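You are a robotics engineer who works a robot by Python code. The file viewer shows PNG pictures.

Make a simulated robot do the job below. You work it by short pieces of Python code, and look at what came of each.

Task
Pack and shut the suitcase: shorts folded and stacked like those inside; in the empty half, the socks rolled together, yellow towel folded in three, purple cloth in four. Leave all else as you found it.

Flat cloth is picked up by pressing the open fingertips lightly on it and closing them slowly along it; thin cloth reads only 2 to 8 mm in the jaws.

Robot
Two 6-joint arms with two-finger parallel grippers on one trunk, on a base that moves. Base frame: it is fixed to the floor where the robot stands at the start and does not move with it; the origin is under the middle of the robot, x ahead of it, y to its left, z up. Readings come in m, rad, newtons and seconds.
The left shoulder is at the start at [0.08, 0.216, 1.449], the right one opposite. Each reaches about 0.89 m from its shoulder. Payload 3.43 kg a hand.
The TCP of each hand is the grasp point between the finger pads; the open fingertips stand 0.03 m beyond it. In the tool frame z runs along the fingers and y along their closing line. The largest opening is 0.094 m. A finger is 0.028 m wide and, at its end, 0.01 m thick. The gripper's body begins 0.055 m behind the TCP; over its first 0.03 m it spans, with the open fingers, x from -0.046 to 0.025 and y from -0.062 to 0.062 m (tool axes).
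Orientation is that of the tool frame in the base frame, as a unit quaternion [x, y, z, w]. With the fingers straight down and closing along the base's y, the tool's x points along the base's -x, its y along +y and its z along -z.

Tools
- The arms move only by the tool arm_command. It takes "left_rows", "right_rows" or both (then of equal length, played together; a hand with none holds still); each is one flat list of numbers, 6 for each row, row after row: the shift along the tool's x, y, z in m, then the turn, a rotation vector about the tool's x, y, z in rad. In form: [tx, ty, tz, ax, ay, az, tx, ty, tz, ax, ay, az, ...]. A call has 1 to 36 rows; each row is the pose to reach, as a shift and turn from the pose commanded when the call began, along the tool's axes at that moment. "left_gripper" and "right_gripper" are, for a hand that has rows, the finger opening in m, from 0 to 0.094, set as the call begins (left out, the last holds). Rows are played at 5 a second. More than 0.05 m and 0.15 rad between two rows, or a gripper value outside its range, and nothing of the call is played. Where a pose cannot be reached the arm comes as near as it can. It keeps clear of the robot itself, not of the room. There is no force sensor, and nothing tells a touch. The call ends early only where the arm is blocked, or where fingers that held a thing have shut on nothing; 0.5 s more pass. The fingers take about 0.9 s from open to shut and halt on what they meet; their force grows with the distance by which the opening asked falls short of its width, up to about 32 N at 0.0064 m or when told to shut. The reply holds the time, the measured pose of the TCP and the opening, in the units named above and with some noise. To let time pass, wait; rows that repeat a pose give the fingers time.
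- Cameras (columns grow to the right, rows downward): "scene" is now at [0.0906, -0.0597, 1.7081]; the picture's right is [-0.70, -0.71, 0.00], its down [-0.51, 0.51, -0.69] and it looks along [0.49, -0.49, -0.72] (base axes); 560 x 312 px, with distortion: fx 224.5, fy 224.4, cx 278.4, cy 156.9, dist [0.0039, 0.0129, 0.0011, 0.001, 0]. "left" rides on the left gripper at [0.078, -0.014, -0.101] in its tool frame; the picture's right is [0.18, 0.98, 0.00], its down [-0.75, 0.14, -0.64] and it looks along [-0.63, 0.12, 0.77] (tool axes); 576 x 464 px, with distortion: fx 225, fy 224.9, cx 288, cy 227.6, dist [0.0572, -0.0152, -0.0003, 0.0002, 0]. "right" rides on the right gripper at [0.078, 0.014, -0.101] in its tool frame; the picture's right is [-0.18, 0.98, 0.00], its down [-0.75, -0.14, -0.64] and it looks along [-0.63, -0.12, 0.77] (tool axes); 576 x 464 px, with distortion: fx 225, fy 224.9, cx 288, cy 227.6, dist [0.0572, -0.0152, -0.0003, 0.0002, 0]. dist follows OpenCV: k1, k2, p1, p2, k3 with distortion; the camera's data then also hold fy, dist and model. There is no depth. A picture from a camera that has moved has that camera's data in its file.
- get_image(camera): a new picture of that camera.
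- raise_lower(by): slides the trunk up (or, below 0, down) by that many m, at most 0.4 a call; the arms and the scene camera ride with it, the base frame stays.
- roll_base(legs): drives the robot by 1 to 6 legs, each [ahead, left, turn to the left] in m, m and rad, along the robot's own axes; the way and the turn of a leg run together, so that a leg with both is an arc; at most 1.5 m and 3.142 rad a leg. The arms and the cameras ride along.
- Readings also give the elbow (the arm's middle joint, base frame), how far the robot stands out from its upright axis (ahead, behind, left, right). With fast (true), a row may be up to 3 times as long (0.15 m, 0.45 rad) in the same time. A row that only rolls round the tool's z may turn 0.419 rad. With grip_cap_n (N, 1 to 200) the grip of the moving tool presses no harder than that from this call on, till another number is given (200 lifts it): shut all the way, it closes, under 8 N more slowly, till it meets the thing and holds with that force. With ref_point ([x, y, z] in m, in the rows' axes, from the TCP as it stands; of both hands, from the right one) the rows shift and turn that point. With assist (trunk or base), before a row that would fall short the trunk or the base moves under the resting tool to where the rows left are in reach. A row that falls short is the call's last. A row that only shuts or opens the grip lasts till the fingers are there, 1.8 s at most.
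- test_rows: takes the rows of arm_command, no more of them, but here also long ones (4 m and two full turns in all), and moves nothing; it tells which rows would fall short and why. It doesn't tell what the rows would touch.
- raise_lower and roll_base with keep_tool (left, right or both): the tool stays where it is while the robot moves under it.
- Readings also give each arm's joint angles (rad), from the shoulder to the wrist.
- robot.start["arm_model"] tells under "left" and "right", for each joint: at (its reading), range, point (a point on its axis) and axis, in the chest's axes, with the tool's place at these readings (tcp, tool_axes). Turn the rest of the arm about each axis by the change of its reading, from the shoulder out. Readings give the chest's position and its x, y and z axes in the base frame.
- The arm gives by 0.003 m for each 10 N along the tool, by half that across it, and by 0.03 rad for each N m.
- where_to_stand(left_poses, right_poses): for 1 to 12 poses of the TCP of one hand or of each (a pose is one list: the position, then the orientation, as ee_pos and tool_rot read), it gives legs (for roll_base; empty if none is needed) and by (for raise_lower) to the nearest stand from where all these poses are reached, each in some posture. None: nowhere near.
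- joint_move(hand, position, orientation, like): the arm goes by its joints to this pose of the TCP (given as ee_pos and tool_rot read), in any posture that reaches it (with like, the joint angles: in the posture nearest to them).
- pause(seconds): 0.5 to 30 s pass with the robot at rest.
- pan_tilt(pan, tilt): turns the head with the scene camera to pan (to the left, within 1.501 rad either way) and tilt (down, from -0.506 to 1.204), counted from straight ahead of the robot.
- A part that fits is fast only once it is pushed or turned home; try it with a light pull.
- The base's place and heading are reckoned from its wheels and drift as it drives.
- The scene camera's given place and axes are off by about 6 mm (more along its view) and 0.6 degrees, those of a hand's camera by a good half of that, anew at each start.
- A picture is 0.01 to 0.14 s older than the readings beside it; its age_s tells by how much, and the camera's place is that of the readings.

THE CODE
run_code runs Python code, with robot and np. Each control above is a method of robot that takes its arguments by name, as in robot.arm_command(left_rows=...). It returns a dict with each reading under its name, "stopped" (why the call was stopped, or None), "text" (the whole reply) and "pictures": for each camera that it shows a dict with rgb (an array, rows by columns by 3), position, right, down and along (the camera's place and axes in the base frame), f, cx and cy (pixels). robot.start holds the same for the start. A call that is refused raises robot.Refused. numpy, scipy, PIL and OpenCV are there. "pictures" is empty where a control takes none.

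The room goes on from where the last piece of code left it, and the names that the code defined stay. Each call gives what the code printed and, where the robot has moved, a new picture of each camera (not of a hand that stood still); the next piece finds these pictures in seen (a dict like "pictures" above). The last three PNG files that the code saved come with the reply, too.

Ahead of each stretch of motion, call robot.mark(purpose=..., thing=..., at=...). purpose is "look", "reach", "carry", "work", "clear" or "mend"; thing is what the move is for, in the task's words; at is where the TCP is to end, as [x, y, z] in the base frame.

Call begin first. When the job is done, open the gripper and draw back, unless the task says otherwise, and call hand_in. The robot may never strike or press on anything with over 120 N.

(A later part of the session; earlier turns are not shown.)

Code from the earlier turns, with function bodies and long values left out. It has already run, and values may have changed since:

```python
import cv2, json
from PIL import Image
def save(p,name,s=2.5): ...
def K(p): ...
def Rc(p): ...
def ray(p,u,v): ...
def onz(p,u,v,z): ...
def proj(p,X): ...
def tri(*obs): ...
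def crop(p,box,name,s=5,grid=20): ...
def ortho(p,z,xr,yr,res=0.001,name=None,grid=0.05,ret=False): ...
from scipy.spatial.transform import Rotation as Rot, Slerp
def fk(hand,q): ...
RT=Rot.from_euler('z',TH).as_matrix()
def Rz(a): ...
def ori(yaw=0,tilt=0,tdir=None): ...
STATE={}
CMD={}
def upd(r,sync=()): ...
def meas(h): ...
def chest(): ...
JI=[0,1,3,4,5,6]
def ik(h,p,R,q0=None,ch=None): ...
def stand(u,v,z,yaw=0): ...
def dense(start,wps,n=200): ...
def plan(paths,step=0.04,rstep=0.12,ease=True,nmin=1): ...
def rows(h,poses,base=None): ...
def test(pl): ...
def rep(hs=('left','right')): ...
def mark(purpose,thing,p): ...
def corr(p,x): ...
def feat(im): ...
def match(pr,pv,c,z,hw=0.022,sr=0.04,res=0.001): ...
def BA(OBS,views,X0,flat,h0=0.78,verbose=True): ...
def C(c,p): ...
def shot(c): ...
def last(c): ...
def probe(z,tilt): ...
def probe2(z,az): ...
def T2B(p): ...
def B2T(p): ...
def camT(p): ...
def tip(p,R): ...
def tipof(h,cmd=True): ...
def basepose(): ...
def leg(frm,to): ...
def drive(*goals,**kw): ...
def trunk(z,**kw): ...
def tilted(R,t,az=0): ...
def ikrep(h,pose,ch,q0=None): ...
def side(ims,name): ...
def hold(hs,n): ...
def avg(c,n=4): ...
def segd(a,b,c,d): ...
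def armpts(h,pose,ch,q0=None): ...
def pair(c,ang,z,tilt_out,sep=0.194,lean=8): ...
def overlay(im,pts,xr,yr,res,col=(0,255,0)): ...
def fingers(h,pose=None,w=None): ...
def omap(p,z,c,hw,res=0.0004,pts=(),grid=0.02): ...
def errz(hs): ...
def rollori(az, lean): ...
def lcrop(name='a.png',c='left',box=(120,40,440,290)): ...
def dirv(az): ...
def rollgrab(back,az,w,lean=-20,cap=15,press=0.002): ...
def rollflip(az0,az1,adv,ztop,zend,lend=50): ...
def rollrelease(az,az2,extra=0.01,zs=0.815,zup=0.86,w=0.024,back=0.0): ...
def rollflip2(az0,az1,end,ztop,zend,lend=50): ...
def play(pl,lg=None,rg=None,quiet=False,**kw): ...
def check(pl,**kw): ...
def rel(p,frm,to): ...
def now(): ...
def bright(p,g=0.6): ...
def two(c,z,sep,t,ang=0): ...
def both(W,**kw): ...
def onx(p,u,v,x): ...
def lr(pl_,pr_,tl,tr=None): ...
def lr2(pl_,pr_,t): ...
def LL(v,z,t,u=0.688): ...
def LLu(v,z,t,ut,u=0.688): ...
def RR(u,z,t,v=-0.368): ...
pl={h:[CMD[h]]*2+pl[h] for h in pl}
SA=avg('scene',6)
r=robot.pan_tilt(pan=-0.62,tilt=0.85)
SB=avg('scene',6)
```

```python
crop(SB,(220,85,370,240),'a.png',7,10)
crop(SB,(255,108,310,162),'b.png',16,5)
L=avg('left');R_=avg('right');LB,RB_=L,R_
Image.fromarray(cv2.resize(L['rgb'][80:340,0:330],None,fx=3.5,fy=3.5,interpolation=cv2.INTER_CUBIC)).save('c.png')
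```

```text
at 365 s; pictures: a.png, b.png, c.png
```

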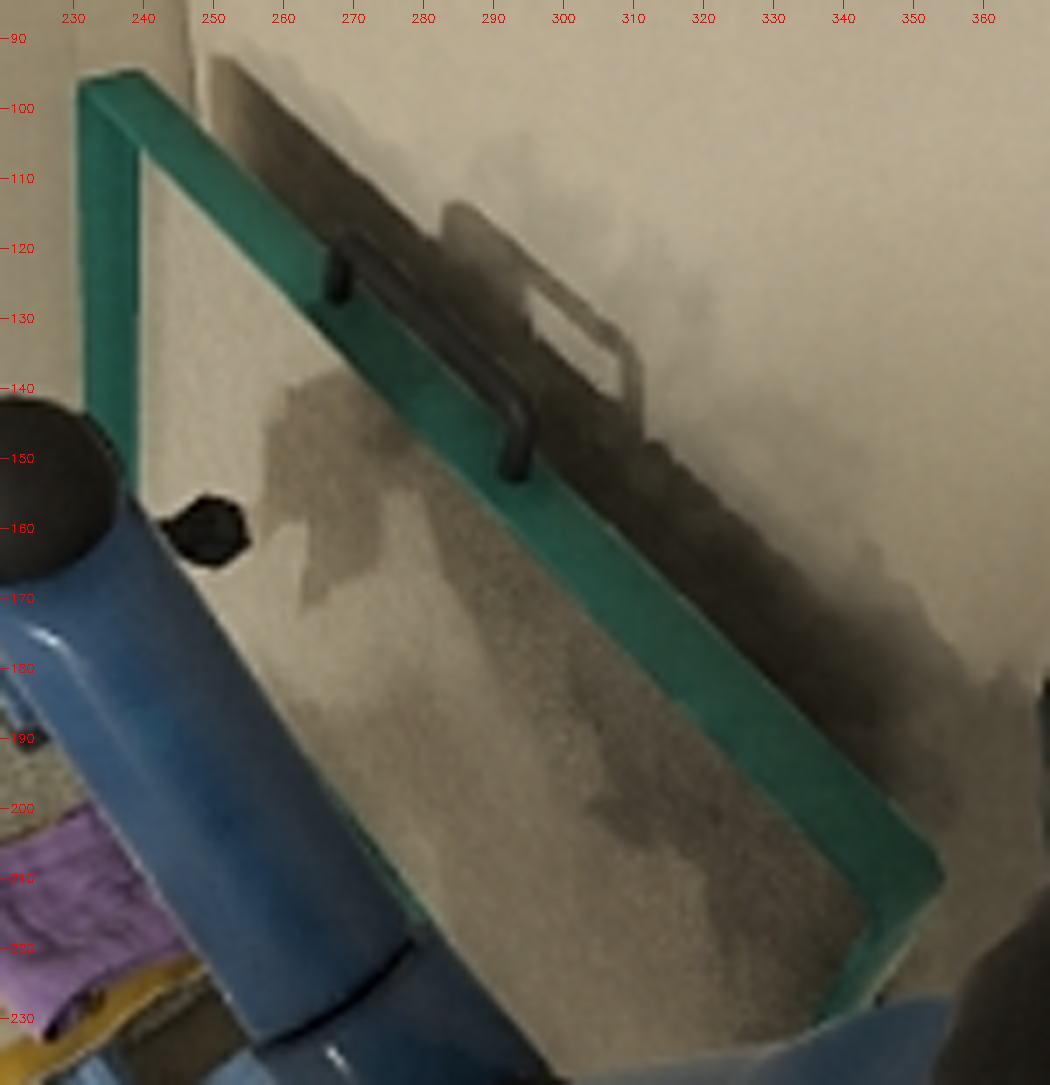

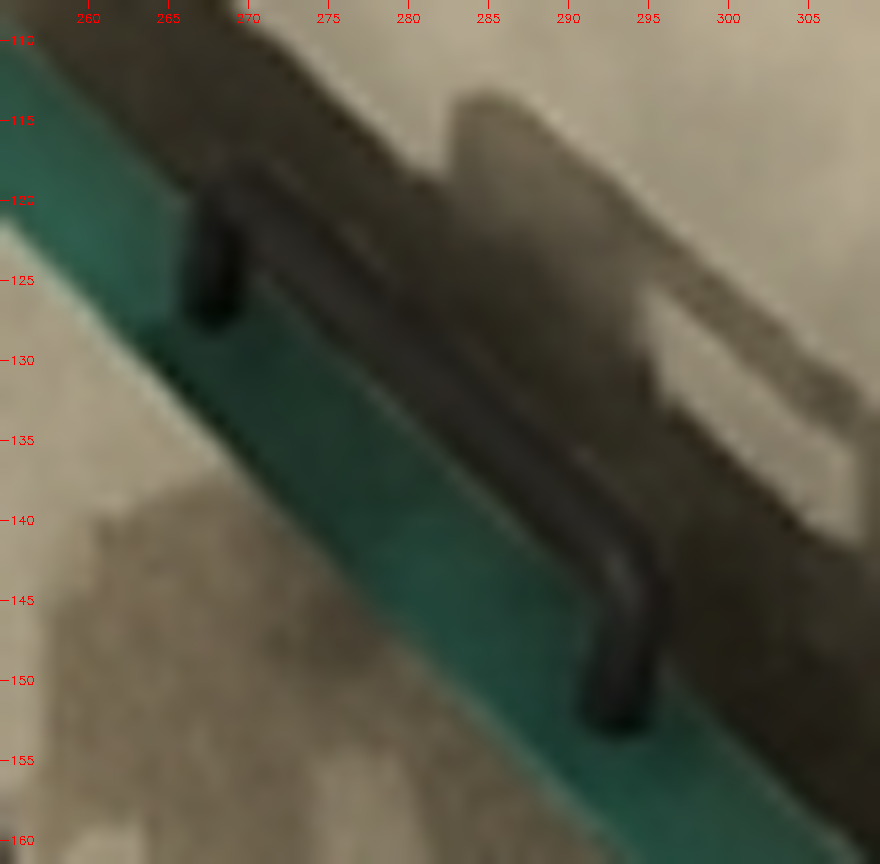

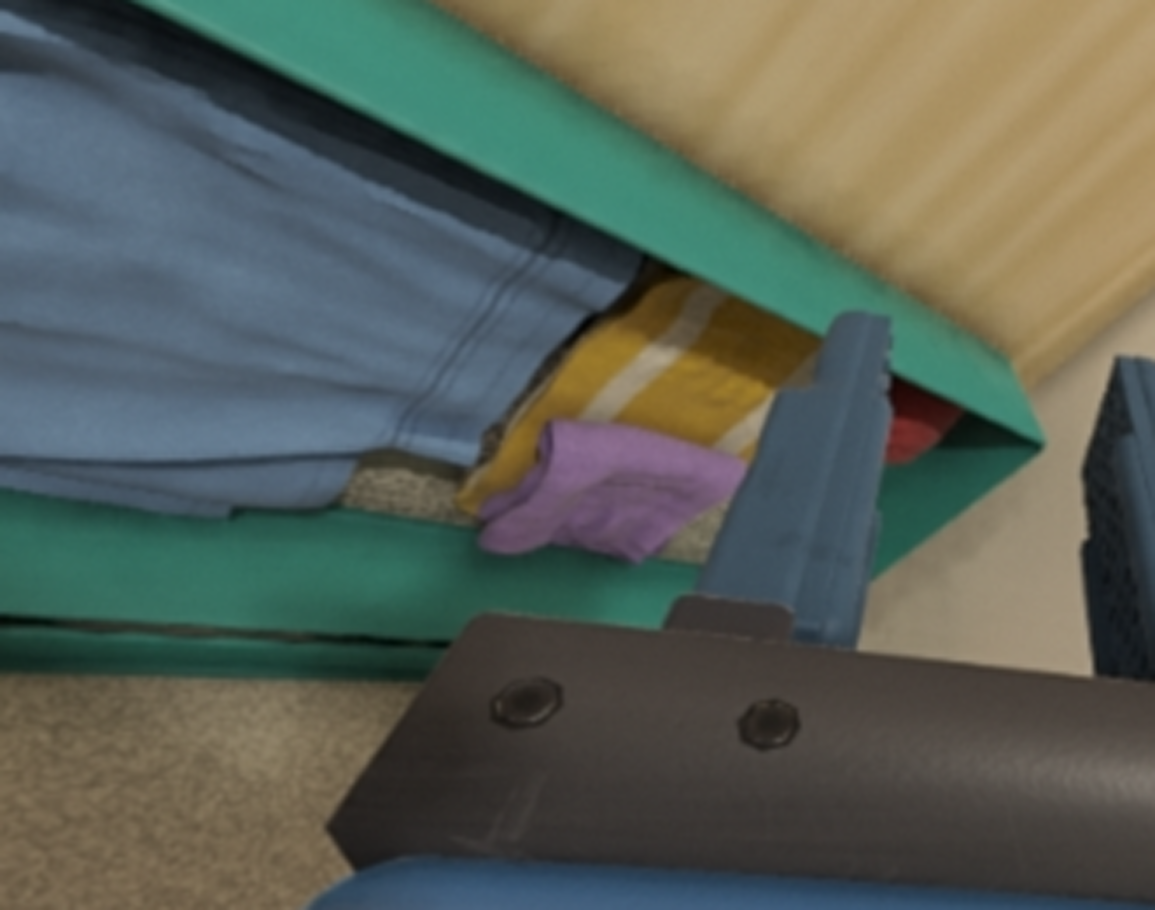

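```python
print('near post base',tri((SA,482.3,29.5),(SB,293,152)))
print('near bend',tri((SA,507.5,6),(SB,294.3,142.3)))
print('near top outer corner',tri((SA,545.5,155),(SB,354.3,210)))
print('near top rim corner',tri((SA,517,155),(SB,343.5,214.5)))
def onv(p,x,y,v):
    d=ray(p,x,y);o=p['position'];return o+d*(v-o[1])/d[1]
Pn=tri((SA,482.3,29.5),(SB,293,152))[0]
print('far post',onz(SB,267.6,126.3,Pn[2]), 'far top rim corner',onz(SB,231,96.5,Pn[2]+0.003),'far top outer',onz(SB,238.5,94.7,Pn[2]-0.004))
print('rim far-left',tri((SA,254.5,45),(SB,155.5,202.5)),tri((SA,254.5,45),(LB,298.5,207)))
print('hinge pts on z=.885',onz(SA,349,48,0.885),onz(SA,353,65,0.885))
ortho(SA,0.885,(0.33,1.05),(-0.62,-0.05),res=0.0008,name='a.png')
```

```text
near post base (array([ 0.6049, -0.572 ,  1.2566]), [array([-0., -0.]), array([0., 0.])])
near bend (array([ 0.6055, -0.5749,  1.2955]), [array([-0.3, -0.2]), array([0.2, 0. ])])
near top outer corner (array([ 0.3658, -0.5695,  1.263 ]), [array([1.1, 1.4]), array([-0.8, -0.5])])
near top rim corner (array([ 0.3726, -0.5461,  1.2523]), [array([-0.3, -0.4]), array([0.2, 0.2])])
far post [ 0.7475 -0.5754  1.2566] far top rim corner [ 0.9714 -0.5562  1.2596] far top outer [ 0.9756 -0.5904  1.2526]
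rim far-left (array([ 0.9508, -0.1333,  0.914 ]), [array([-0.3, -0.1]), array([ 0.3, -0.1])]) (array([ 0.9997, -0.1283,  0.8706]), [array([-0.1, -0.2]), array([-0.2, -0.1])])
hinge pts on z=.885 [ 0.9695 -0.4983  0.885 ] [ 0.8849 -0.5036  0.885 ]
at 365 s; pictures: a.png
```

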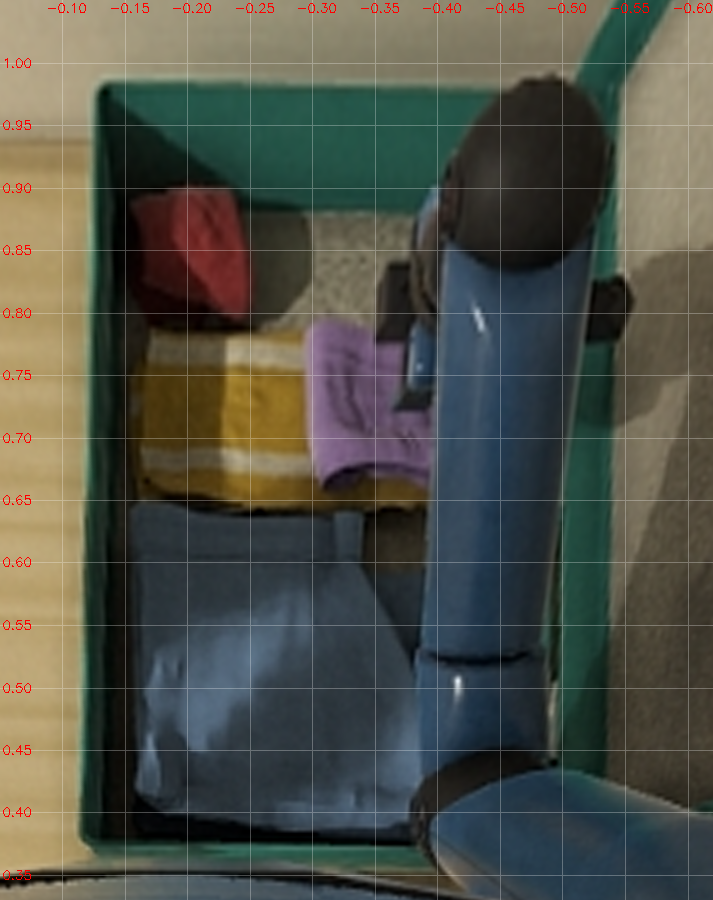

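```python
HG=np.array([0.676,-0.497,0.880]);RB0=0.42;OFF=3.2
def rad(t): t=np.radians(t);return np.array([0,np.cos(t),np.sin(t)])
def nrm(t): t=np.radians(t);return np.array([0,-np.sin(t),np.cos(t)])
def Rtool(phi,a,flip=1):
    z=np.cos(np.radians(a))*np.array([1.,0,0])-np.sin(np.radians(a))*rad(phi)
    y=flip*nrm(phi);x=np.cross(y,z);return np.stack([x,y,z],1)
def lidpose(th,phi,a,flip,depth=0.016,back=0):
    R=Rtool(phi,a,flip);bar=HG+RB0*rad(th+OFF)
    return (bar+(depth-0.03-back)*R[:,2],R)
def lidclear(P,th):
    d=P-HG;c=np.stack([d[:,0],d@rad(th),d@nrm(th)],1)
    lo=np.array([0.366-HG[0],0,0]);hi=np.array([0.987-HG[0],0.382,0.042])
    return np.linalg.norm(np.maximum(0,np.maximum(lo-c,c-hi)),axis=1)
def armclear(pts,pose,th):
    p,R=pose;s=np.linspace(0,1,12)[:,None];wr=p-0.205*R[:,2]
    up=pts[1]+s*(pts[3]-pts[1]);fo=pts[3]+s*(wr-pts[3])
    body=np.array([p+R@np.array([x,y,z]) for x in(-.046,.025) for y in(-.062,0,.062) for z in(-.055,-.085)]+[p+R@np.array([0.078,0.014,-0.101])])
    cb=lidclear(body,th);cb[-1]-=0.025
    return (lidclear(up,th)-0.075).min(),(lidclear(fo,th)-0.055).min(),cb.min(),min(body[:,1].min()-0.02,wr[1]-0.055)+0.665
def phi_of(th): return np.interp(th,[0,98],[28,72])
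res=[]
for bv,hd in [(0.05,0),(0.12,0),(0.2,0),(0.0,-25),(0.1,-20)]:
  for a in (50,60,70):
    for flip in (1,-1):
        q=list(STATE['right_joint angles']);w=0;C_=[];Q=[]
        for i,th in enumerate((98,85,70,55,40,20,0)):
            pose=lidpose(th,phi_of(th),a,flip)
            if i==0:
                best=None
                for q6 in (-2.5,-1.2,0,1.2,2.5):
                    qq=list(q);qq[6]=q6;o=ik('right',*pose,q0=qq,ch=stand(0.16,bv,1.5,hd))
                    if best is None or o[1]<best[1]-1e-4:best=o
                q,e,pts=best
            else: q,e,pts=ik('right',*pose,q0=q,ch=stand(0.16,bv,1.5,hd))
            w=max(w,e);C_.append(armclear(pts,pose,th));Q.append(q[JI])
        Q=np.array(Q)
        print(bv,hd,a,flip,'err %.3f'%w,'clr',np.min(C_,0).round(3),'q0',Q[0].round(1),'qend',Q[-1].round(1),'q4min',Q[:,4].min().round(2),'camx',pose[1][:,0].round(1))
```

```text
0.05 0 50 1 err 0.145 clr [0.036 0.034 0.053 0.015] q0 [ 0.9  0.6  1.9  0.4 -1.8  2.3] qend [-0.5 -0.   1.6 -0.9 -1.2  3. ] q4min -1.84 camx [0.8 0.6 0.3]
0.05 0 50 -1 err 0.000 clr [0.036 0.034 0.041 0.019] q0 [ 0.9  0.6  1.9  0.4 -1.8 -0.8] qend [-0.7  0.2  0.9 -1.3 -1.3  0.7] q4min -1.84 camx [-0.8 -0.6 -0.3]
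0.05 0 60 1 err 0.151 clr [0.013 0.029 0.065 0.019] q0 [ 0.8  0.7  1.8  0.2 -1.9  2.4] qend [-0.5  0.1  1.5 -0.9 -1.4  3. ] q4min -1.99 camx [0.9 0.4 0.2]
0.05 0 60 -1 err 0.000 clr [0.013 0.029 0.062 0.022] q0 [ 0.8  0.7  1.8  0.2 -1.9 -0.8] qend [-0.7  0.3  0.8 -1.2 -1.5  0.7] q4min -1.99 camx [-0.9 -0.4 -0.2]
0.05 0 70 1 err 0.158 clr [0.006 0.026 0.076 0.023] q0 [ 0.8  0.8  1.7  0.  -2.   2.3] qend [-0.5  0.1  1.4 -0.9 -1.6  3. ] q4min -2.01 camx [0.9 0.3 0.2]
0.05 0 70 -1 err 0.022 clr [0.006 0.026 0.082 0.025] q0 [ 0.8  0.8  1.7  0.  -2.  -0.8] qend [-0.6  0.5  0.6 -1.1 -1.5  0.8] q4min -2.01 camx [-0.9 -0.3 -0.2]
0.12 0 50 1 err 0.123 clr [0.082 0.076 0.053 0.015] q0 [ 1.   0.7  1.6  0.4 -1.7  2.2] qend [-0.3 -0.1  1.6 -0.9 -1.1  3. ] q4min -1.77 camx [0.8 0.6 0.3]
0.12 0 50 -1 err 0.000 clr [0.082 0.076 0.041 0.019] q0 [ 1.   0.7  1.6  0.4 -1.7 -0.9] qend [-0.5  0.1  1.1 -1.3 -1.2  0.6] q4min -1.77 camx [-0.8 -0.6 -0.3]
0.12 0 60 1 err 0.129 clr [0.062 0.075 0.065 0.019] q0 [ 0.9  0.8  1.6  0.2 -1.8  2.3] qend [-0.3  0.   1.5 -0.9 -1.3  3. ] q4min -1.91 camx [0.9 0.4 0.2]
0.12 0 60 -1 err 0.000 clr [0.062 0.075 0.062 0.022] q0 [ 0.9  0.8  1.6  0.2 -1.8 -0.9] qend [-0.5  0.2  1.  -1.2 -1.4  0.6] q4min -1.91 camx [-0.9 -0.4 -0.2]
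0.12 0 70 1 err 0.135 clr [0.053 0.073 0.076 0.023] q0 [ 0.9  0.9  1.5  0.1 -1.9  2.3] qend [-0.3  0.1  1.5 -0.9 -1.5  3. ] q4min -2.01 camx [0.9 0.3 0.2]
0.12 0 70 -1 err 0.005 clr [0.053 0.073 0.082 0.025] q0 [ 0.9  0.9  1.5  0.1 -1.9 -0.9] qend [-0.5  0.3  0.9 -1.1 -1.5  0.6] q4min -2.01 camx [-0.9 -0.3 -0.2]
0.2 0 50 1 err 0.096 clr [0.139 0.108 0.053 0.015] q0 [ 1.   0.9  1.3  0.5 -1.5  2.1] qend [-0.1 -0.1  1.6 -0.9 -0.8  3. ] q4min -1.68 camx [0.8 0.6 0.3]
0.2 0 50 -1 err 0.000 clr [0.139 0.108 0.041 0.019] q0 [ 1.   0.9  1.3  0.5 -1.5 -1. ] qend [-0.3 -0.   1.2 -1.4 -1.   0.6] q4min -1.68 camx [-0.8 -0.6 -0.3]
0.2 0 60 1 err 0.102 clr [0.121 0.12  0.065 0.019] q0 [ 1.   1.   1.2  0.3 -1.6  2.2] qend [-0.1 -0.1  1.5 -0.9 -1.1  3. ] q4min -1.82 camx [0.9 0.4 0.2]
0.2 0 60 -1 err 0.000 clr [0.121 0.12  0.062 0.022] q0 [ 1.   1.   1.2  0.3 -1.6 -1. ] qend [-0.3  0.1  1.1 -1.2 -1.2  0.5] q4min -1.82 camx [-0.9 -0.4 -0.2]
0.2 0 70 1 err 0.109 clr [0.111 0.128 0.076 0.023] q0 [ 0.9  1.   1.1  0.1 -1.7  2.2] qend [-0.2  0.   1.5 -0.9 -1.3  3. ] q4min -1.93 camx [0.9 0.3 0.2]
0.2 0 70 -1 err 0.000 clr [0.111 0.128 0.082 0.025] q0 [ 0.9  1.   1.1  0.1 -1.7 -1. ] qend [-0.3  0.2  1.  -1.2 -1.3  0.5] q4min -1.93 camx [-0.9 -0.3 -0.2]
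0.0 -25 50 1 err 0.161 clr [0.031 0.028 0.053 0.015] q0 [ 0.2  0.7  1.7  0.2 -1.7  2.5] qend [-0.9  0.2  1.3 -0.9 -1.2  3. ] q4min -1.74 camx [0.8 0.6 0.3]
0.0 -25 50 -1 err 0.027 clr [0.031 0.028 0.041 0.019] q0 [ 0.2  0.7  1.7  0.2 -1.7 -0.7] qend [-1.1  0.7  0.2 -1.3 -1.2  1. ] q4min -1.74 camx [-0.8 -0.6 -0.3]
0.0 -25 60 1 err 0.171 clr [0.015 0.03  0.065 0.019] q0 [ 0.2  0.8  1.7  0.1 -1.8  2.5] qend [-0.9  0.3  1.2 -0.9 -1.4  3. ] q4min -1.88 camx [0.9 0.4 0.2]
0.0 -25 60 -1 err 0.043 clr [0.015 0.03  0.062 0.022] q0 [ 0.2  0.8  1.7  0.1 -1.8 -0.7] qend [-1.1  0.7  0.2 -1.2 -1.3  0.9] q4min -1.88 camx [-0.9 -0.4 -0.2]
0.0 -25 70 1 err 0.183 clr [0.012 0.032 0.076 0.023] q0 [ 0.1  0.8  1.5 -0.1 -1.9  2.5] qend [-0.9  0.4  1.2 -0.9 -1.5  3. ] q4min -2.0 camx [0.9 0.3 0.2]
0.0 -25 70 -1 err 0.060 clr [0.012 0.032 0.082 0.025] q0 [ 0.1  0.8  1.5 -0.1 -1.9 -0.7] qend [-1.1  0.7  0.2 -1.1 -1.4  0.8] q4min -2.0 camx [-0.9 -0.3 -0.2]
0.1 -20 50 1 err 0.130 clr [0.071 0.067 0.053 0.015] q0 [ 0.5  0.8  1.5  0.3 -1.6  2.3] qend [-0.7  0.1  1.4 -0.9 -1.1  3. ] q4min -1.68 camx [0.8 0.6 0.3]
0.1 -20 50 -1 err 0.000 clr [0.071 0.067 0.041 0.019] q0 [ 0.5  0.8  1.5  0.3 -1.6 -0.8] qend [-0.8  0.4  0.6 -1.4 -1.2  0.8] q4min -1.68 camx [-0.8 -0.6 -0.3]
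0.1 -20 60 1 err 0.139 clr [0.055 0.069 0.065 0.019] q0 [ 0.4  0.9  1.4  0.2 -1.7  2.4] qend [-0.7  0.2  1.3 -0.9 -1.3  3. ] q4min -1.82 camx [0.9 0.4 0.2]
0.1 -20 60 -1 err 0.001 clr [0.055 0.069 0.062 0.022] q0 [ 0.4  0.9  1.4  0.2 -1.7 -0.8] qend [-0.8  0.6  0.2 -1.3 -1.2  0.9] q4min -1.82 camx [-0.9 -0.4 -0.2]
0.1 -20 70 1 err 0.148 clr [0.049 0.069 0.076 0.023] q0 [ 0.4  0.9  1.3  0.  -1.8  2.4] qend [-0.7  0.3  1.3 -0.9 -1.4  3. ] q4min -1.94 camx [0.9 0.3 0.2]
0.1 -20 70 -1 err 0.018 clr [0.049 0.069 0.082 0.025] q0 [ 0.4  0.9  1.3  0.  -1.8 -0.8] qend [-0.8  0.7  0.2 -1.1 -1.3  0.8] q4min -1.94 camx [-0.9 -0.3 -0.2]
at 365 s; pictures: none, as the robot has not moved
```

```python
mark('reach','suitcase lid',(0.668,-0.573,1.303))
r=drive((0.16,0.13,0))
SC=avg('scene',6)
crop(SC,(290,50,450,200),'a.png',7,10)
print(proj(SC,[[0.6049,-0.572,1.2566],[0.6055,-0.5749,1.2955],[0.7475,-0.5754,1.2566],[0.3726,-0.5461,1.2523],[0.9714,-0.5562,1.2596]]).round(1))
print(tipof('right'))
```

```text
Traceback (most recent call last):
  File "code122", line 3, in <module>
    r=drive((0.16,0.13,0))
  File "code17", line 22, in drive
    r=robot.roll_base(legs=legs,**kw);upd(r,('left','right'));b=basepose()
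Refused: 3.5992342709482554 is not a number from -1.5 to 1.5
at 365 s; pictures: none, as the robot has not moved
```

```python
print(basepose(),STATE['chest position'])
```

```text
[-3.4331 -2.9463  0.004 ] [0.1938, -0.1842, 1.4999]
at 365 s; pictures: none, as the robot has not moved
```

```python
LOFF=3.2
o1=np.array(STATE['right_ee_pos'])-RT@CMD['right'][0];o2=np.array(STATE['left_ee_pos'])-RT@CMD['left'][0]
print(o1,o2)
OFF=o1.round(9)
def lidpose(th,phi,a,flip,depth=0.016,back=0):
    R=Rtool(phi,a,flip);bar=HG+RB0*rad(th+LOFF)
    return (bar+(depth-0.03-back)*R[:,2],R)
print(now(),tipof('left'),tipof('right'),meas('right')[0],CMD['right'][0])
Sx=shot('scene');print(Sx['position'],SB['position'])
import types
used=set()
for k,v in list(globals().items()):
    if isinstance(v,types.FunctionType):
        for n in v.__code__.co_names:
            if n in globals() and not isinstance(globals()[n],(types.FunctionType,types.ModuleType,type)): used.add(n)
print(used)
print(leg(basepose(),np.array([0.16,0.13,0.])))
```

```text
[ 0. -0.  0.] [0. 0. 0.]
(np.float64(0.16848688870659104), np.float64(-0.20615241529987663), np.float64(0.2291831180523295)) [0.6057 0.0406 1.1194] [ 0.7353 -0.3692  1.1052] [ 0.725  -0.3692  1.1334] [ 0.725  -0.3692  1.1334]
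[ 0.2591 -0.2616  1.7552] [ 0.2591 -0.2616  1.7552]
{'JI', 'RT', 'CMD', 'robot', 'RAW', 'STATE', 'seen', 'UT', 'AM', 'RB0', 'DOWN', 'HG', 'CAL', 'LOFF', 'OFF'}
[-0.007814572560134908, 0.33616894087394994, -0.0040000000000000036]
at 365 s; pictures: none, as the robot has not moved
```

```python
mark('reach','suitcase lid',(0.668,-0.573,1.303))
r=drive((0.16,0.13,0))
SC=avg('scene',6)
crop(SC,(290,50,450,200),'a.png',7,10)
print(proj(SC,[[0.6049,-0.572,1.2566],[0.6055,-0.5749,1.2955],[0.7475,-0.5754,1.2566],[0.3726,-0.5461,1.2523],[0.9714,-0.5562,1.2596]]).round(1))
print(tipof('right'))
ortho(SC,0.885,(0.33,1.05),(-0.62,-0.05),res=0.0008,name='b.png')
```

```text
base [0.16  0.122] -0.3 stopped None
[[362.5 111.8]
 [366.1 102.3]
 [334.6  93.4]
 [417.3 154.4]
 [295.2  71.3]]
[ 0.7284 -0.0428  1.1046]
at 367 s; pictures: scene, right, left, a.png, b.png
```

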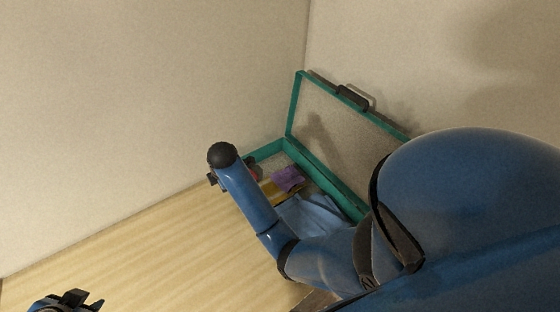

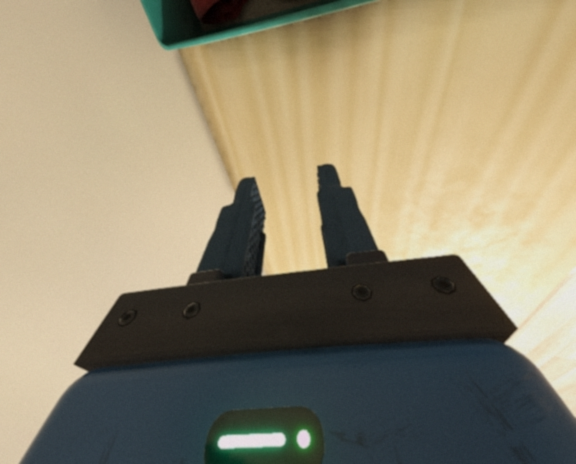

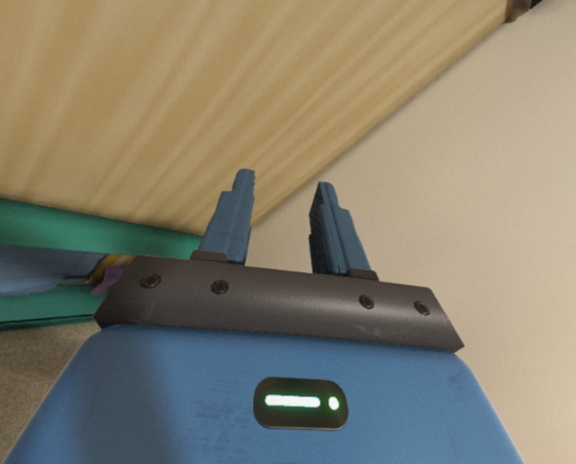

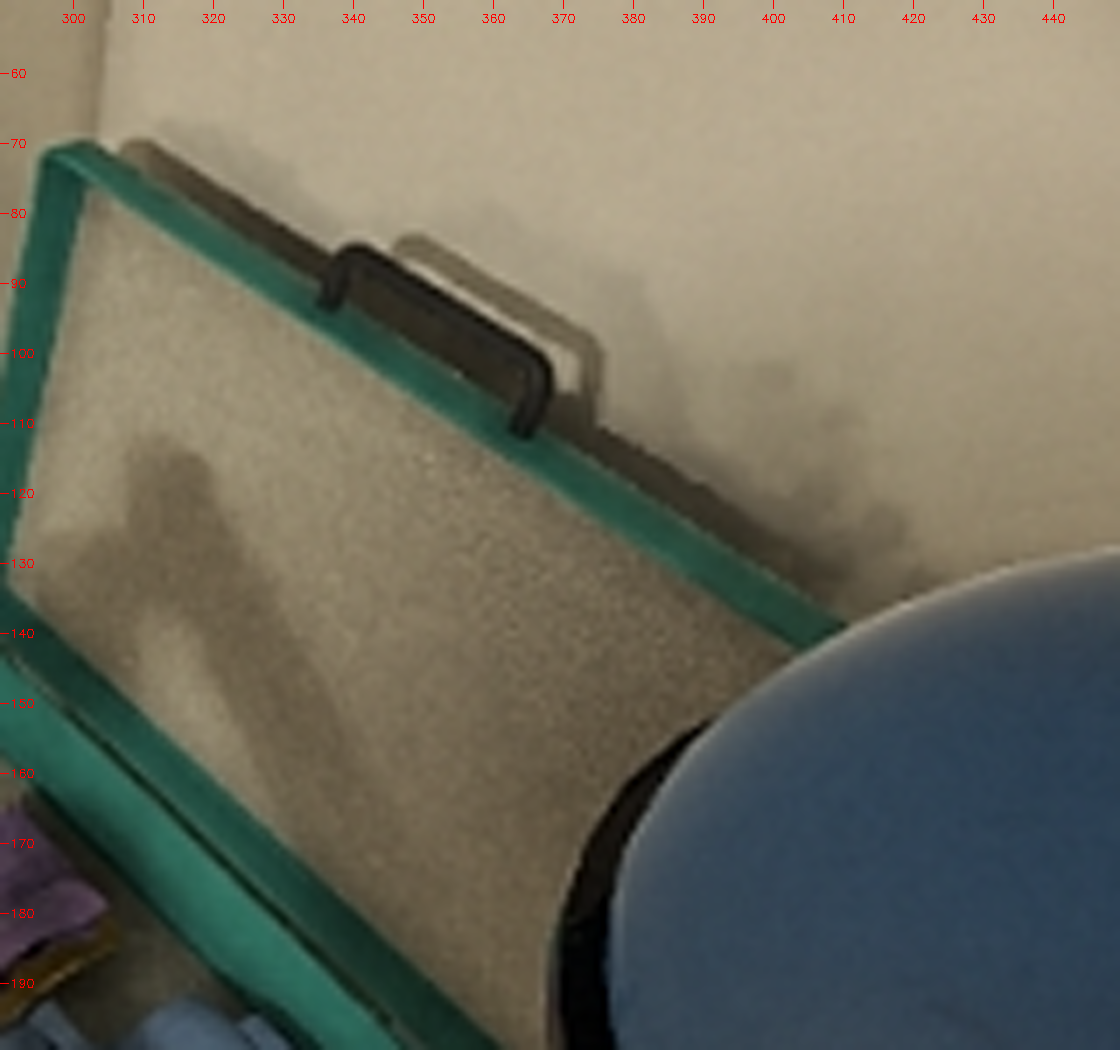

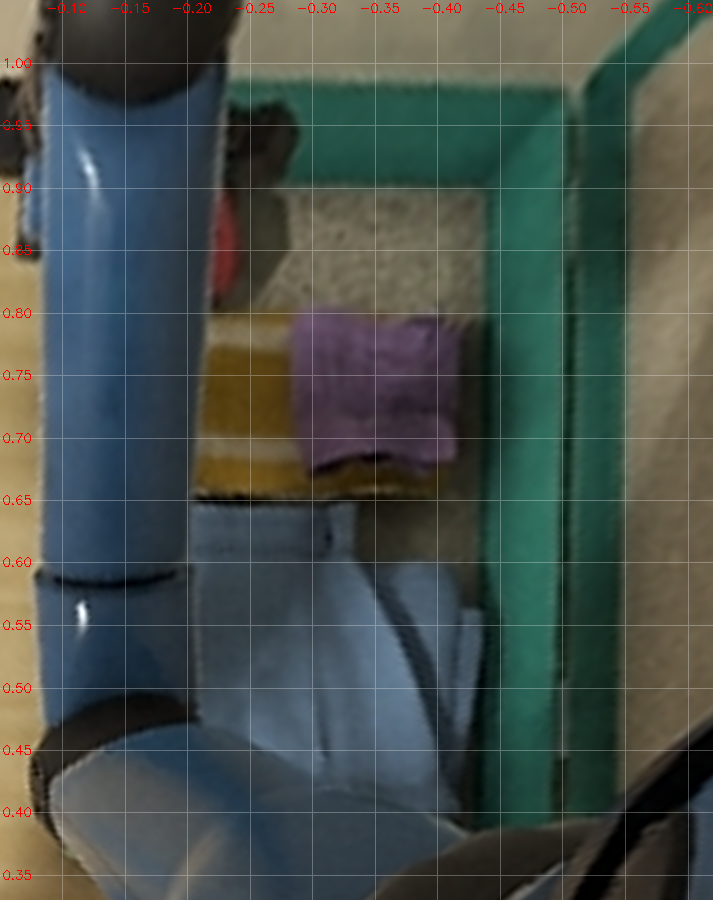

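```python
HG=np.array([0.676,-0.502,0.880]);AA=58
pre=lidpose(97.9,70,AA,-1,back=0.07)
R0_=CMD['right'][1];sl=Slerp([0,1],Rot.from_matrix([R0_,pre[1]]))
W=[(np.array([0.70,-0.17,1.235]),sl(0.35).as_matrix()),(np.array([0.665,-0.37,1.335]),sl(0.75).as_matrix()),pre]
pl=plan({'right':W},step=0.042,rstep=0.12)
print(pre[0])
q=None;cl=[]
for ps in pl['right']:
    q,e,pts=ik('right',*ps,q);cl.append(armclear(pts,ps,97.9))
print(np.min(cl,0))
if check(pl):
    r=play(pl,rg=0.036)
    R_=avg('right');S=avg('scene')
    crop(R_,(130,40,450,300),'a.png',3)
    crop(S,(290,20,450,170),'b.png',6,10)
    print(proj(R_,[[0.6049,-0.577,1.2566],[0.6055,-0.58,1.2955],[0.7475,-0.5804,1.2566],[0.7475,-0.585,1.2955],HG+RB0*rad(97.9+LOFF)]).round(1))
```

```text
[ 0.6315 -0.5585  1.3591]
[0.1483 0.1395 0.1147 0.0397]
right n 16 ikerr 0.0372 jump 0.09 elbow zmin 1.162 q end [ 0.95  0.81  1.75  0.29 -1.95 -0.87] min [-0.1   0.29  1.75 -0.04 -2.01 -1.43] max [ 0.95  0.81  2.22  0.29 -1.9  -0.87] elbow [ 0.41 -0.33  1.28]
right hand would fall short: row 4, 5, 6, 7, 8, 9, 10, 11, 12, 13, 14, 15, 16 (row 4: joint 5 at its end (1 is at the shoulder); short by 0.02 m and 0.052 rad; another posture of the arm reaches the last pose; with assist the robot looks for a place from which the rows are in reach)
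at 367 s; pictures: scene
```

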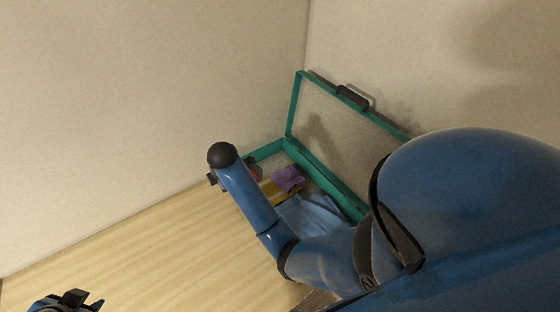

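```python
AA=53
pre=lidpose(97.9,70,AA,-1,back=0.07)
sl=Slerp([0,1],Rot.from_matrix([R0_,pre[1]]))
W=[(np.array([0.735,-0.17,1.215]),tilted(sl(0.4).as_matrix(),7,-10)),(np.array([0.70,-0.37,1.32]),tilted(sl(0.8).as_matrix(),7,-30)),pre]
pl=plan({'right':W},step=0.042,rstep=0.12)
q=None;cl=[]
for ps in pl['right']:
    q,e,pts=ik('right',*ps,q);cl.append(armclear(pts,ps,97.9))
print(np.min(cl,0))
if check(pl):
    r=play(pl,rg=0.036)
    R_=avg('right');S=avg('scene')
    crop(R_,(130,40,450,300),'a.png',3)
    crop(S,(290,20,450,170),'b.png',6,10)
    print(proj(R_,[[0.6049,-0.577,1.2566],[0.6055,-0.58,1.2955],[0.7475,-0.5804,1.2566],[0.7475,-0.585,1.2955],HG+RB0*rad(97.9+LOFF)]).round(1))
```

```text
[0.1481 0.1319 0.1002 0.0367]
right n 17 ikerr 0.0000 jump 0.08 elbow zmin 1.162 q end [ 0.99  0.77  1.79  0.39 -1.9  -0.87] min [-0.11  0.28  1.79 -0.04 -1.91 -1.42] max [ 0.99  0.77  2.17  0.39 -1.78 -0.87] elbow [ 0.39 -0.33  1.26]
t371.8 right at [ 0.6255 -0.558   1.3569] err mm [0.  2.  1.7] rot err [-0.005  0.002 -0.002] grip 0.0362
[[295.   30.8]
 [273.   92.8]
 [306.5 160.8]
 [295.2 190.7]
 [288.6 155.8]]
at 372 s; pictures: scene, right, a.png, b.png
```

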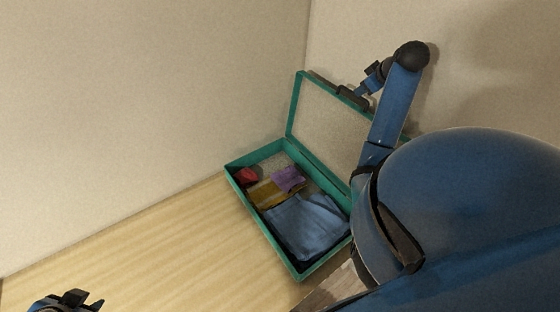

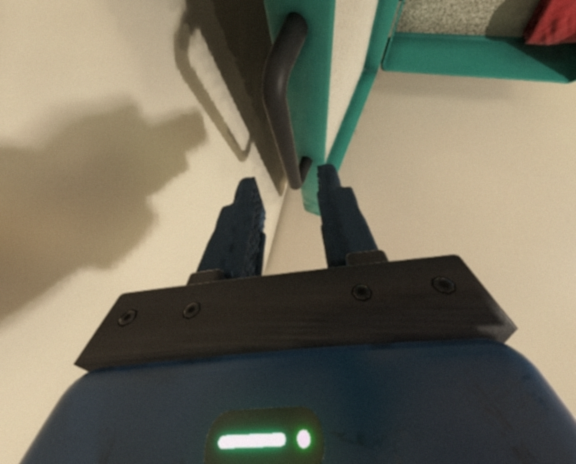

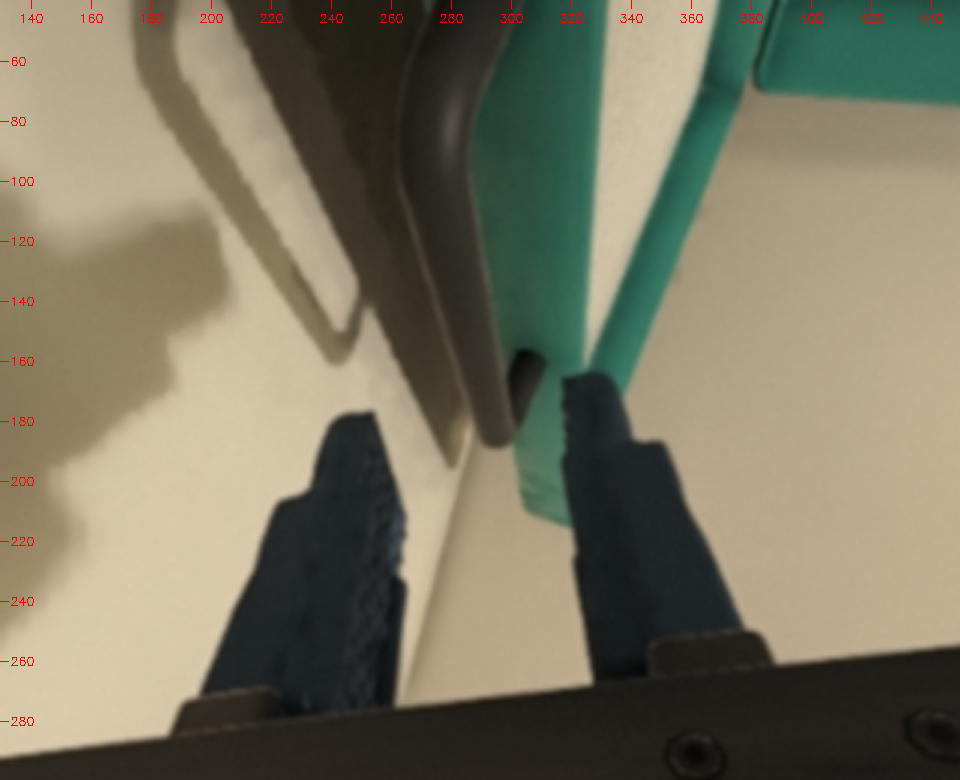

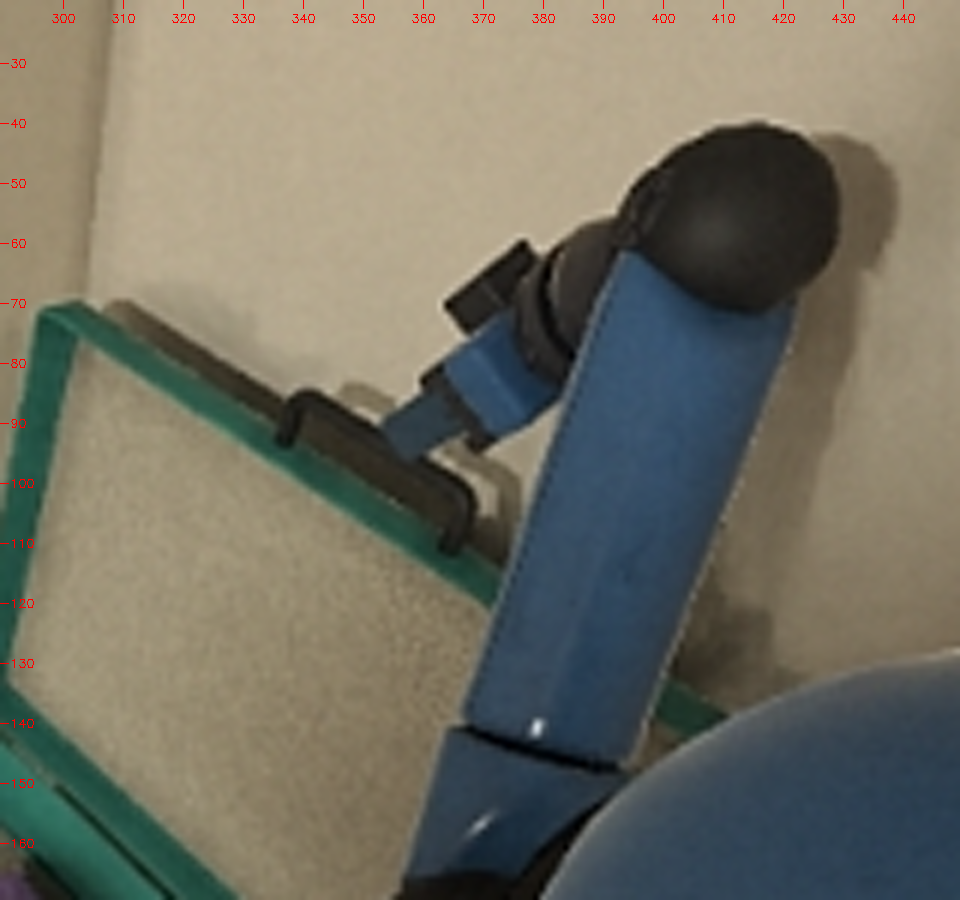

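```python
pn=tri((R_,295,23),(SC,364,111.3));pf=tri((R_,305.5,159.5),(SC,336.3,93));print(pn,pf)
# bar: best (v,z) from the two pictures
from scipy.optimize import least_squares
def barres(x):
    out=[]
    for p,pts in ((R_,[(276,105),(282.5,135),(290,165)]),(SC,[(345,88.3),(352,93),(360,98)])):
        a_,b_=proj(p,[[0.63,x[0],x[1]],[0.72,x[0]-0.001,x[1]]]);n_=np.array([b_[1]-a_[1],a_[0]-b_[0]]);n_/=np.linalg.norm(n_)
        out+=[(np.array(q_)-a_)@n_ for q_ in pts]
    return out
sb=least_squares(barres,[-0.583,1.292]);print(sb.x,np.round(sb.fun,1),'model',HG+RB0*rad(97.9+LOFF))
# hinge / rim from the hand camera
print(onz(R_,381,70,0.88),onz(R_,384,40,0.88))
crop(S,(210,120,380,290),'a.png',6,10)
```

```text
(array([ 0.6015, -0.5765,  1.2577]), [array([-0.2,  2.7]), array([0.1, 0.3])]) (array([ 0.7444, -0.5815,  1.2574]), [array([-0.2,  0.4]), array([-0. ,  0.1])])
[-0.5817  1.2938] [ 0.8 -0.4 -0.7 -0.3  0.1  0.2] model [ 0.676  -0.5829  1.2921]
[ 0.9833 -0.5036  0.88  ] [ 0.9154 -0.5144  0.88  ]
at 372 s; pictures: a.png
```

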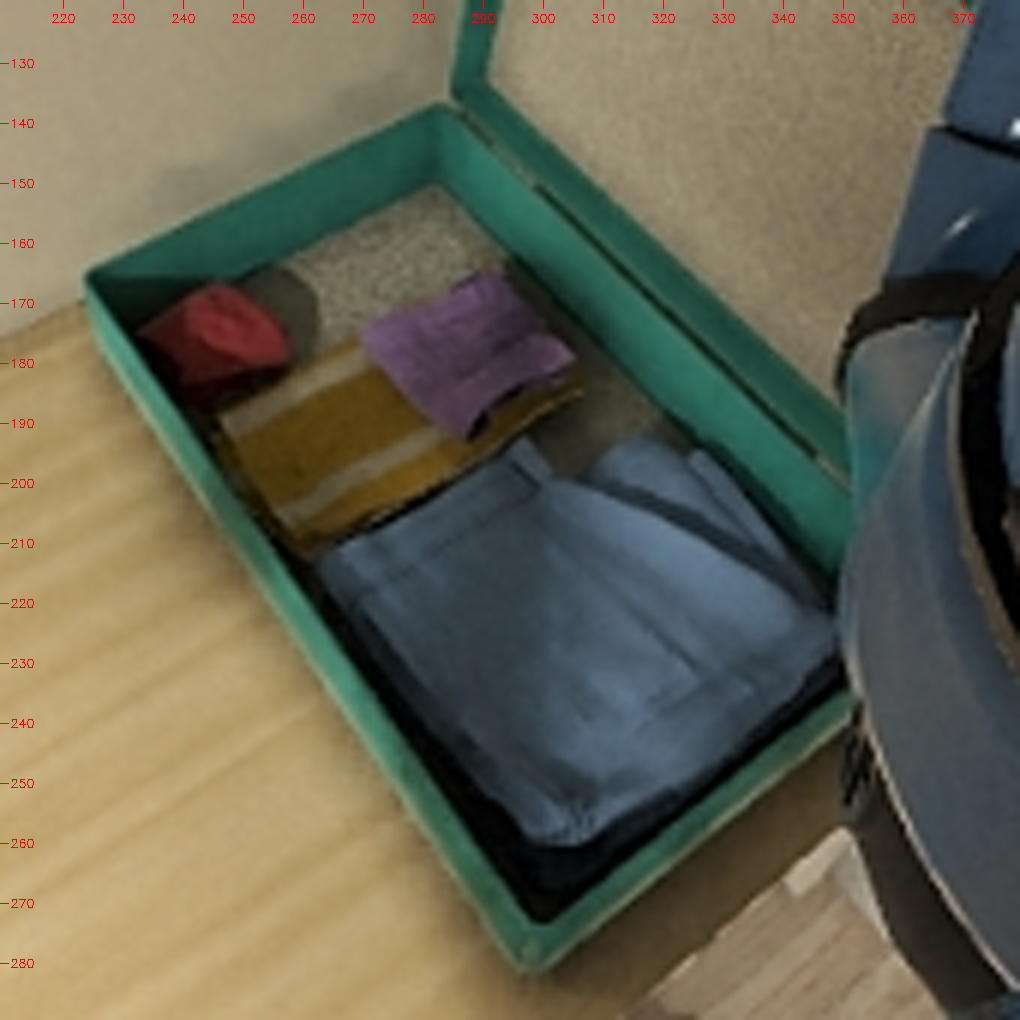

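```python
crop(R_,(350,0,430,90),'a.png',10,10)
def lineres(x,obs,slope=-0.013):
    out=[]
    for p,pts in obs:
        for q_ in pts:
            d=ray(p,*q_);o=p['position'];ax=np.array([1,slope,0]);n_=np.cross(d,ax);n_/=np.linalg.norm(n_)
            out.append((np.array([0.676,x[0],x[1]])-o)@n_*1000)
    return out
sh=least_squares(lineres,[-0.5,0.88],args=([(S,[(300.5,151.3),(320,170.3),(340,190.5)]),(R_,[(383,58),(386.5,40)])],));print('hinge',sh.x,np.round(sh.fun,1))
print('far-left rim',tri((S,223.8,165.3),(shot('left'),252,228)))
print(onz(S,223.8,165.3,0.882),onz(S,297,274,0.882))
```

```text
hinge [-0.505   0.8853] [-2.5 -0.7  3.3  1.7 -1.7]
far-left rim (array([ 1.2264, -0.1934,  0.6238]), [array([-2.3, -1.7]), array([-3.5, -1.3])])
[ 0.9874 -0.1374  0.882 ] [ 0.3863 -0.1192  0.882 ]
at 372 s; pictures: a.png
```

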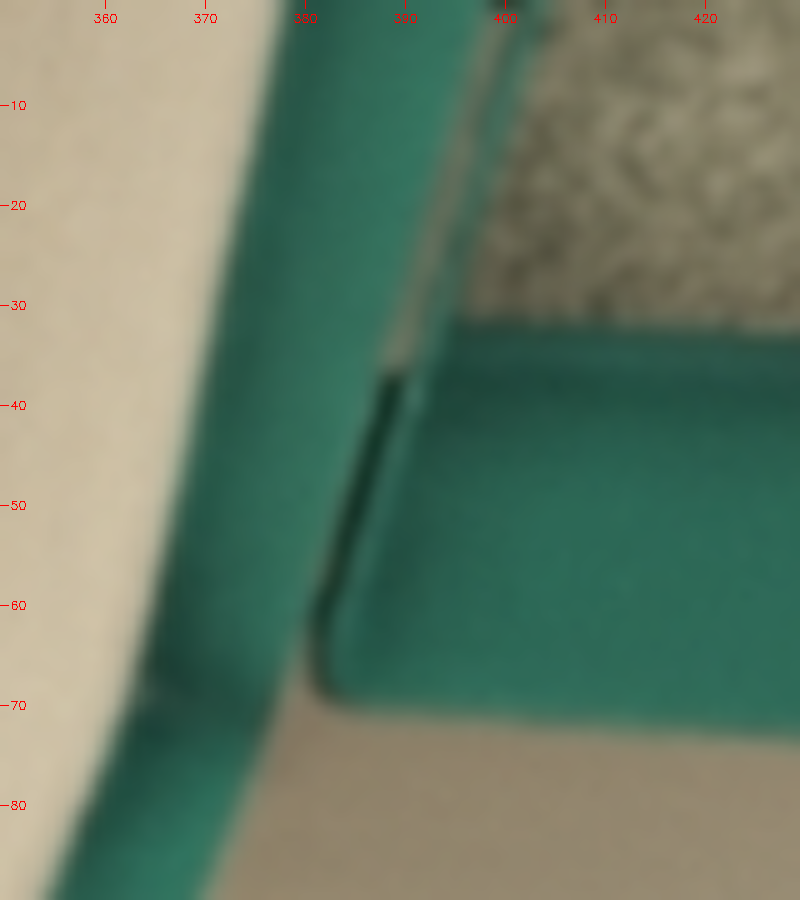

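```python
sh=least_squares(lineres,[-0.5,0.88],args=([(S,[(300.5,151.3),(320,170.3),(340,190.5)]),(R_,[(388.9,35),(393.5,19),(398.3,2)])],-0.026));print('hinge',sh.x,np.round(sh.fun,1))
HG=np.array([0.673,sh.x[0],sh.x[1]]);bar0=np.array([0.673,-0.5817,1.2938])
RB0=np.linalg.norm(bar0-HG);A0=np.degrees(np.arctan2(bar0[2]-HG[2],bar0[1]-HG[1]));LOFF=3.2;TH0=A0-LOFF;print(RB0,A0,TH0)
RY=Rz(-1.5)
def lidpose(th,phi,a,flip,depth=0.018,back=0):
    R=RY@Rtool(phi,a,flip);bar=HG+RY@(RB0*rad(th+LOFF))
    return (bar+(depth-0.03-back)*R[:,2],R)
def phi_of(th): return np.interp(th,[0,TH0],[27,70])
pl=plan({'right':[lidpose(TH0,70,AA,-1,back=0.035),lidpose(TH0,70,AA,-1)]},step=0.018)
if check(pl):
    r=play(pl,rg=0.03,grip_cap_n=200)
    Ra=avg('right');crop(Ra,(180,60,400,290),'a.png',4)
    S=avg('scene');crop(S,(310,40,430,150),'b.png',8,10)
```

```text
hinge [-0.5026  0.8887] [-0.9 -0.8  1.7  0.4  0.  -0.5]
0.41273462169223335 101.04522950088871 97.8452295008887
right n 5 ikerr 0.0000 jump 0.05 elbow zmin 1.258 q end [ 0.95  0.74  1.62  0.33 -1.69 -0.89] min [ 0.95  0.74  1.62  0.33 -1.86 -0.89] max [ 0.99  0.76  1.76  0.38 -1.69 -0.87] elbow [ 0.4  -0.31  1.26]
t373.2 right at [ 0.6637 -0.5768  1.3044] err mm [-0.1  1.4  1.6] rot err [-0.003  0.003  0.001] grip 0.0303
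at 373 s; pictures: scene, right, a.png, b.png
```

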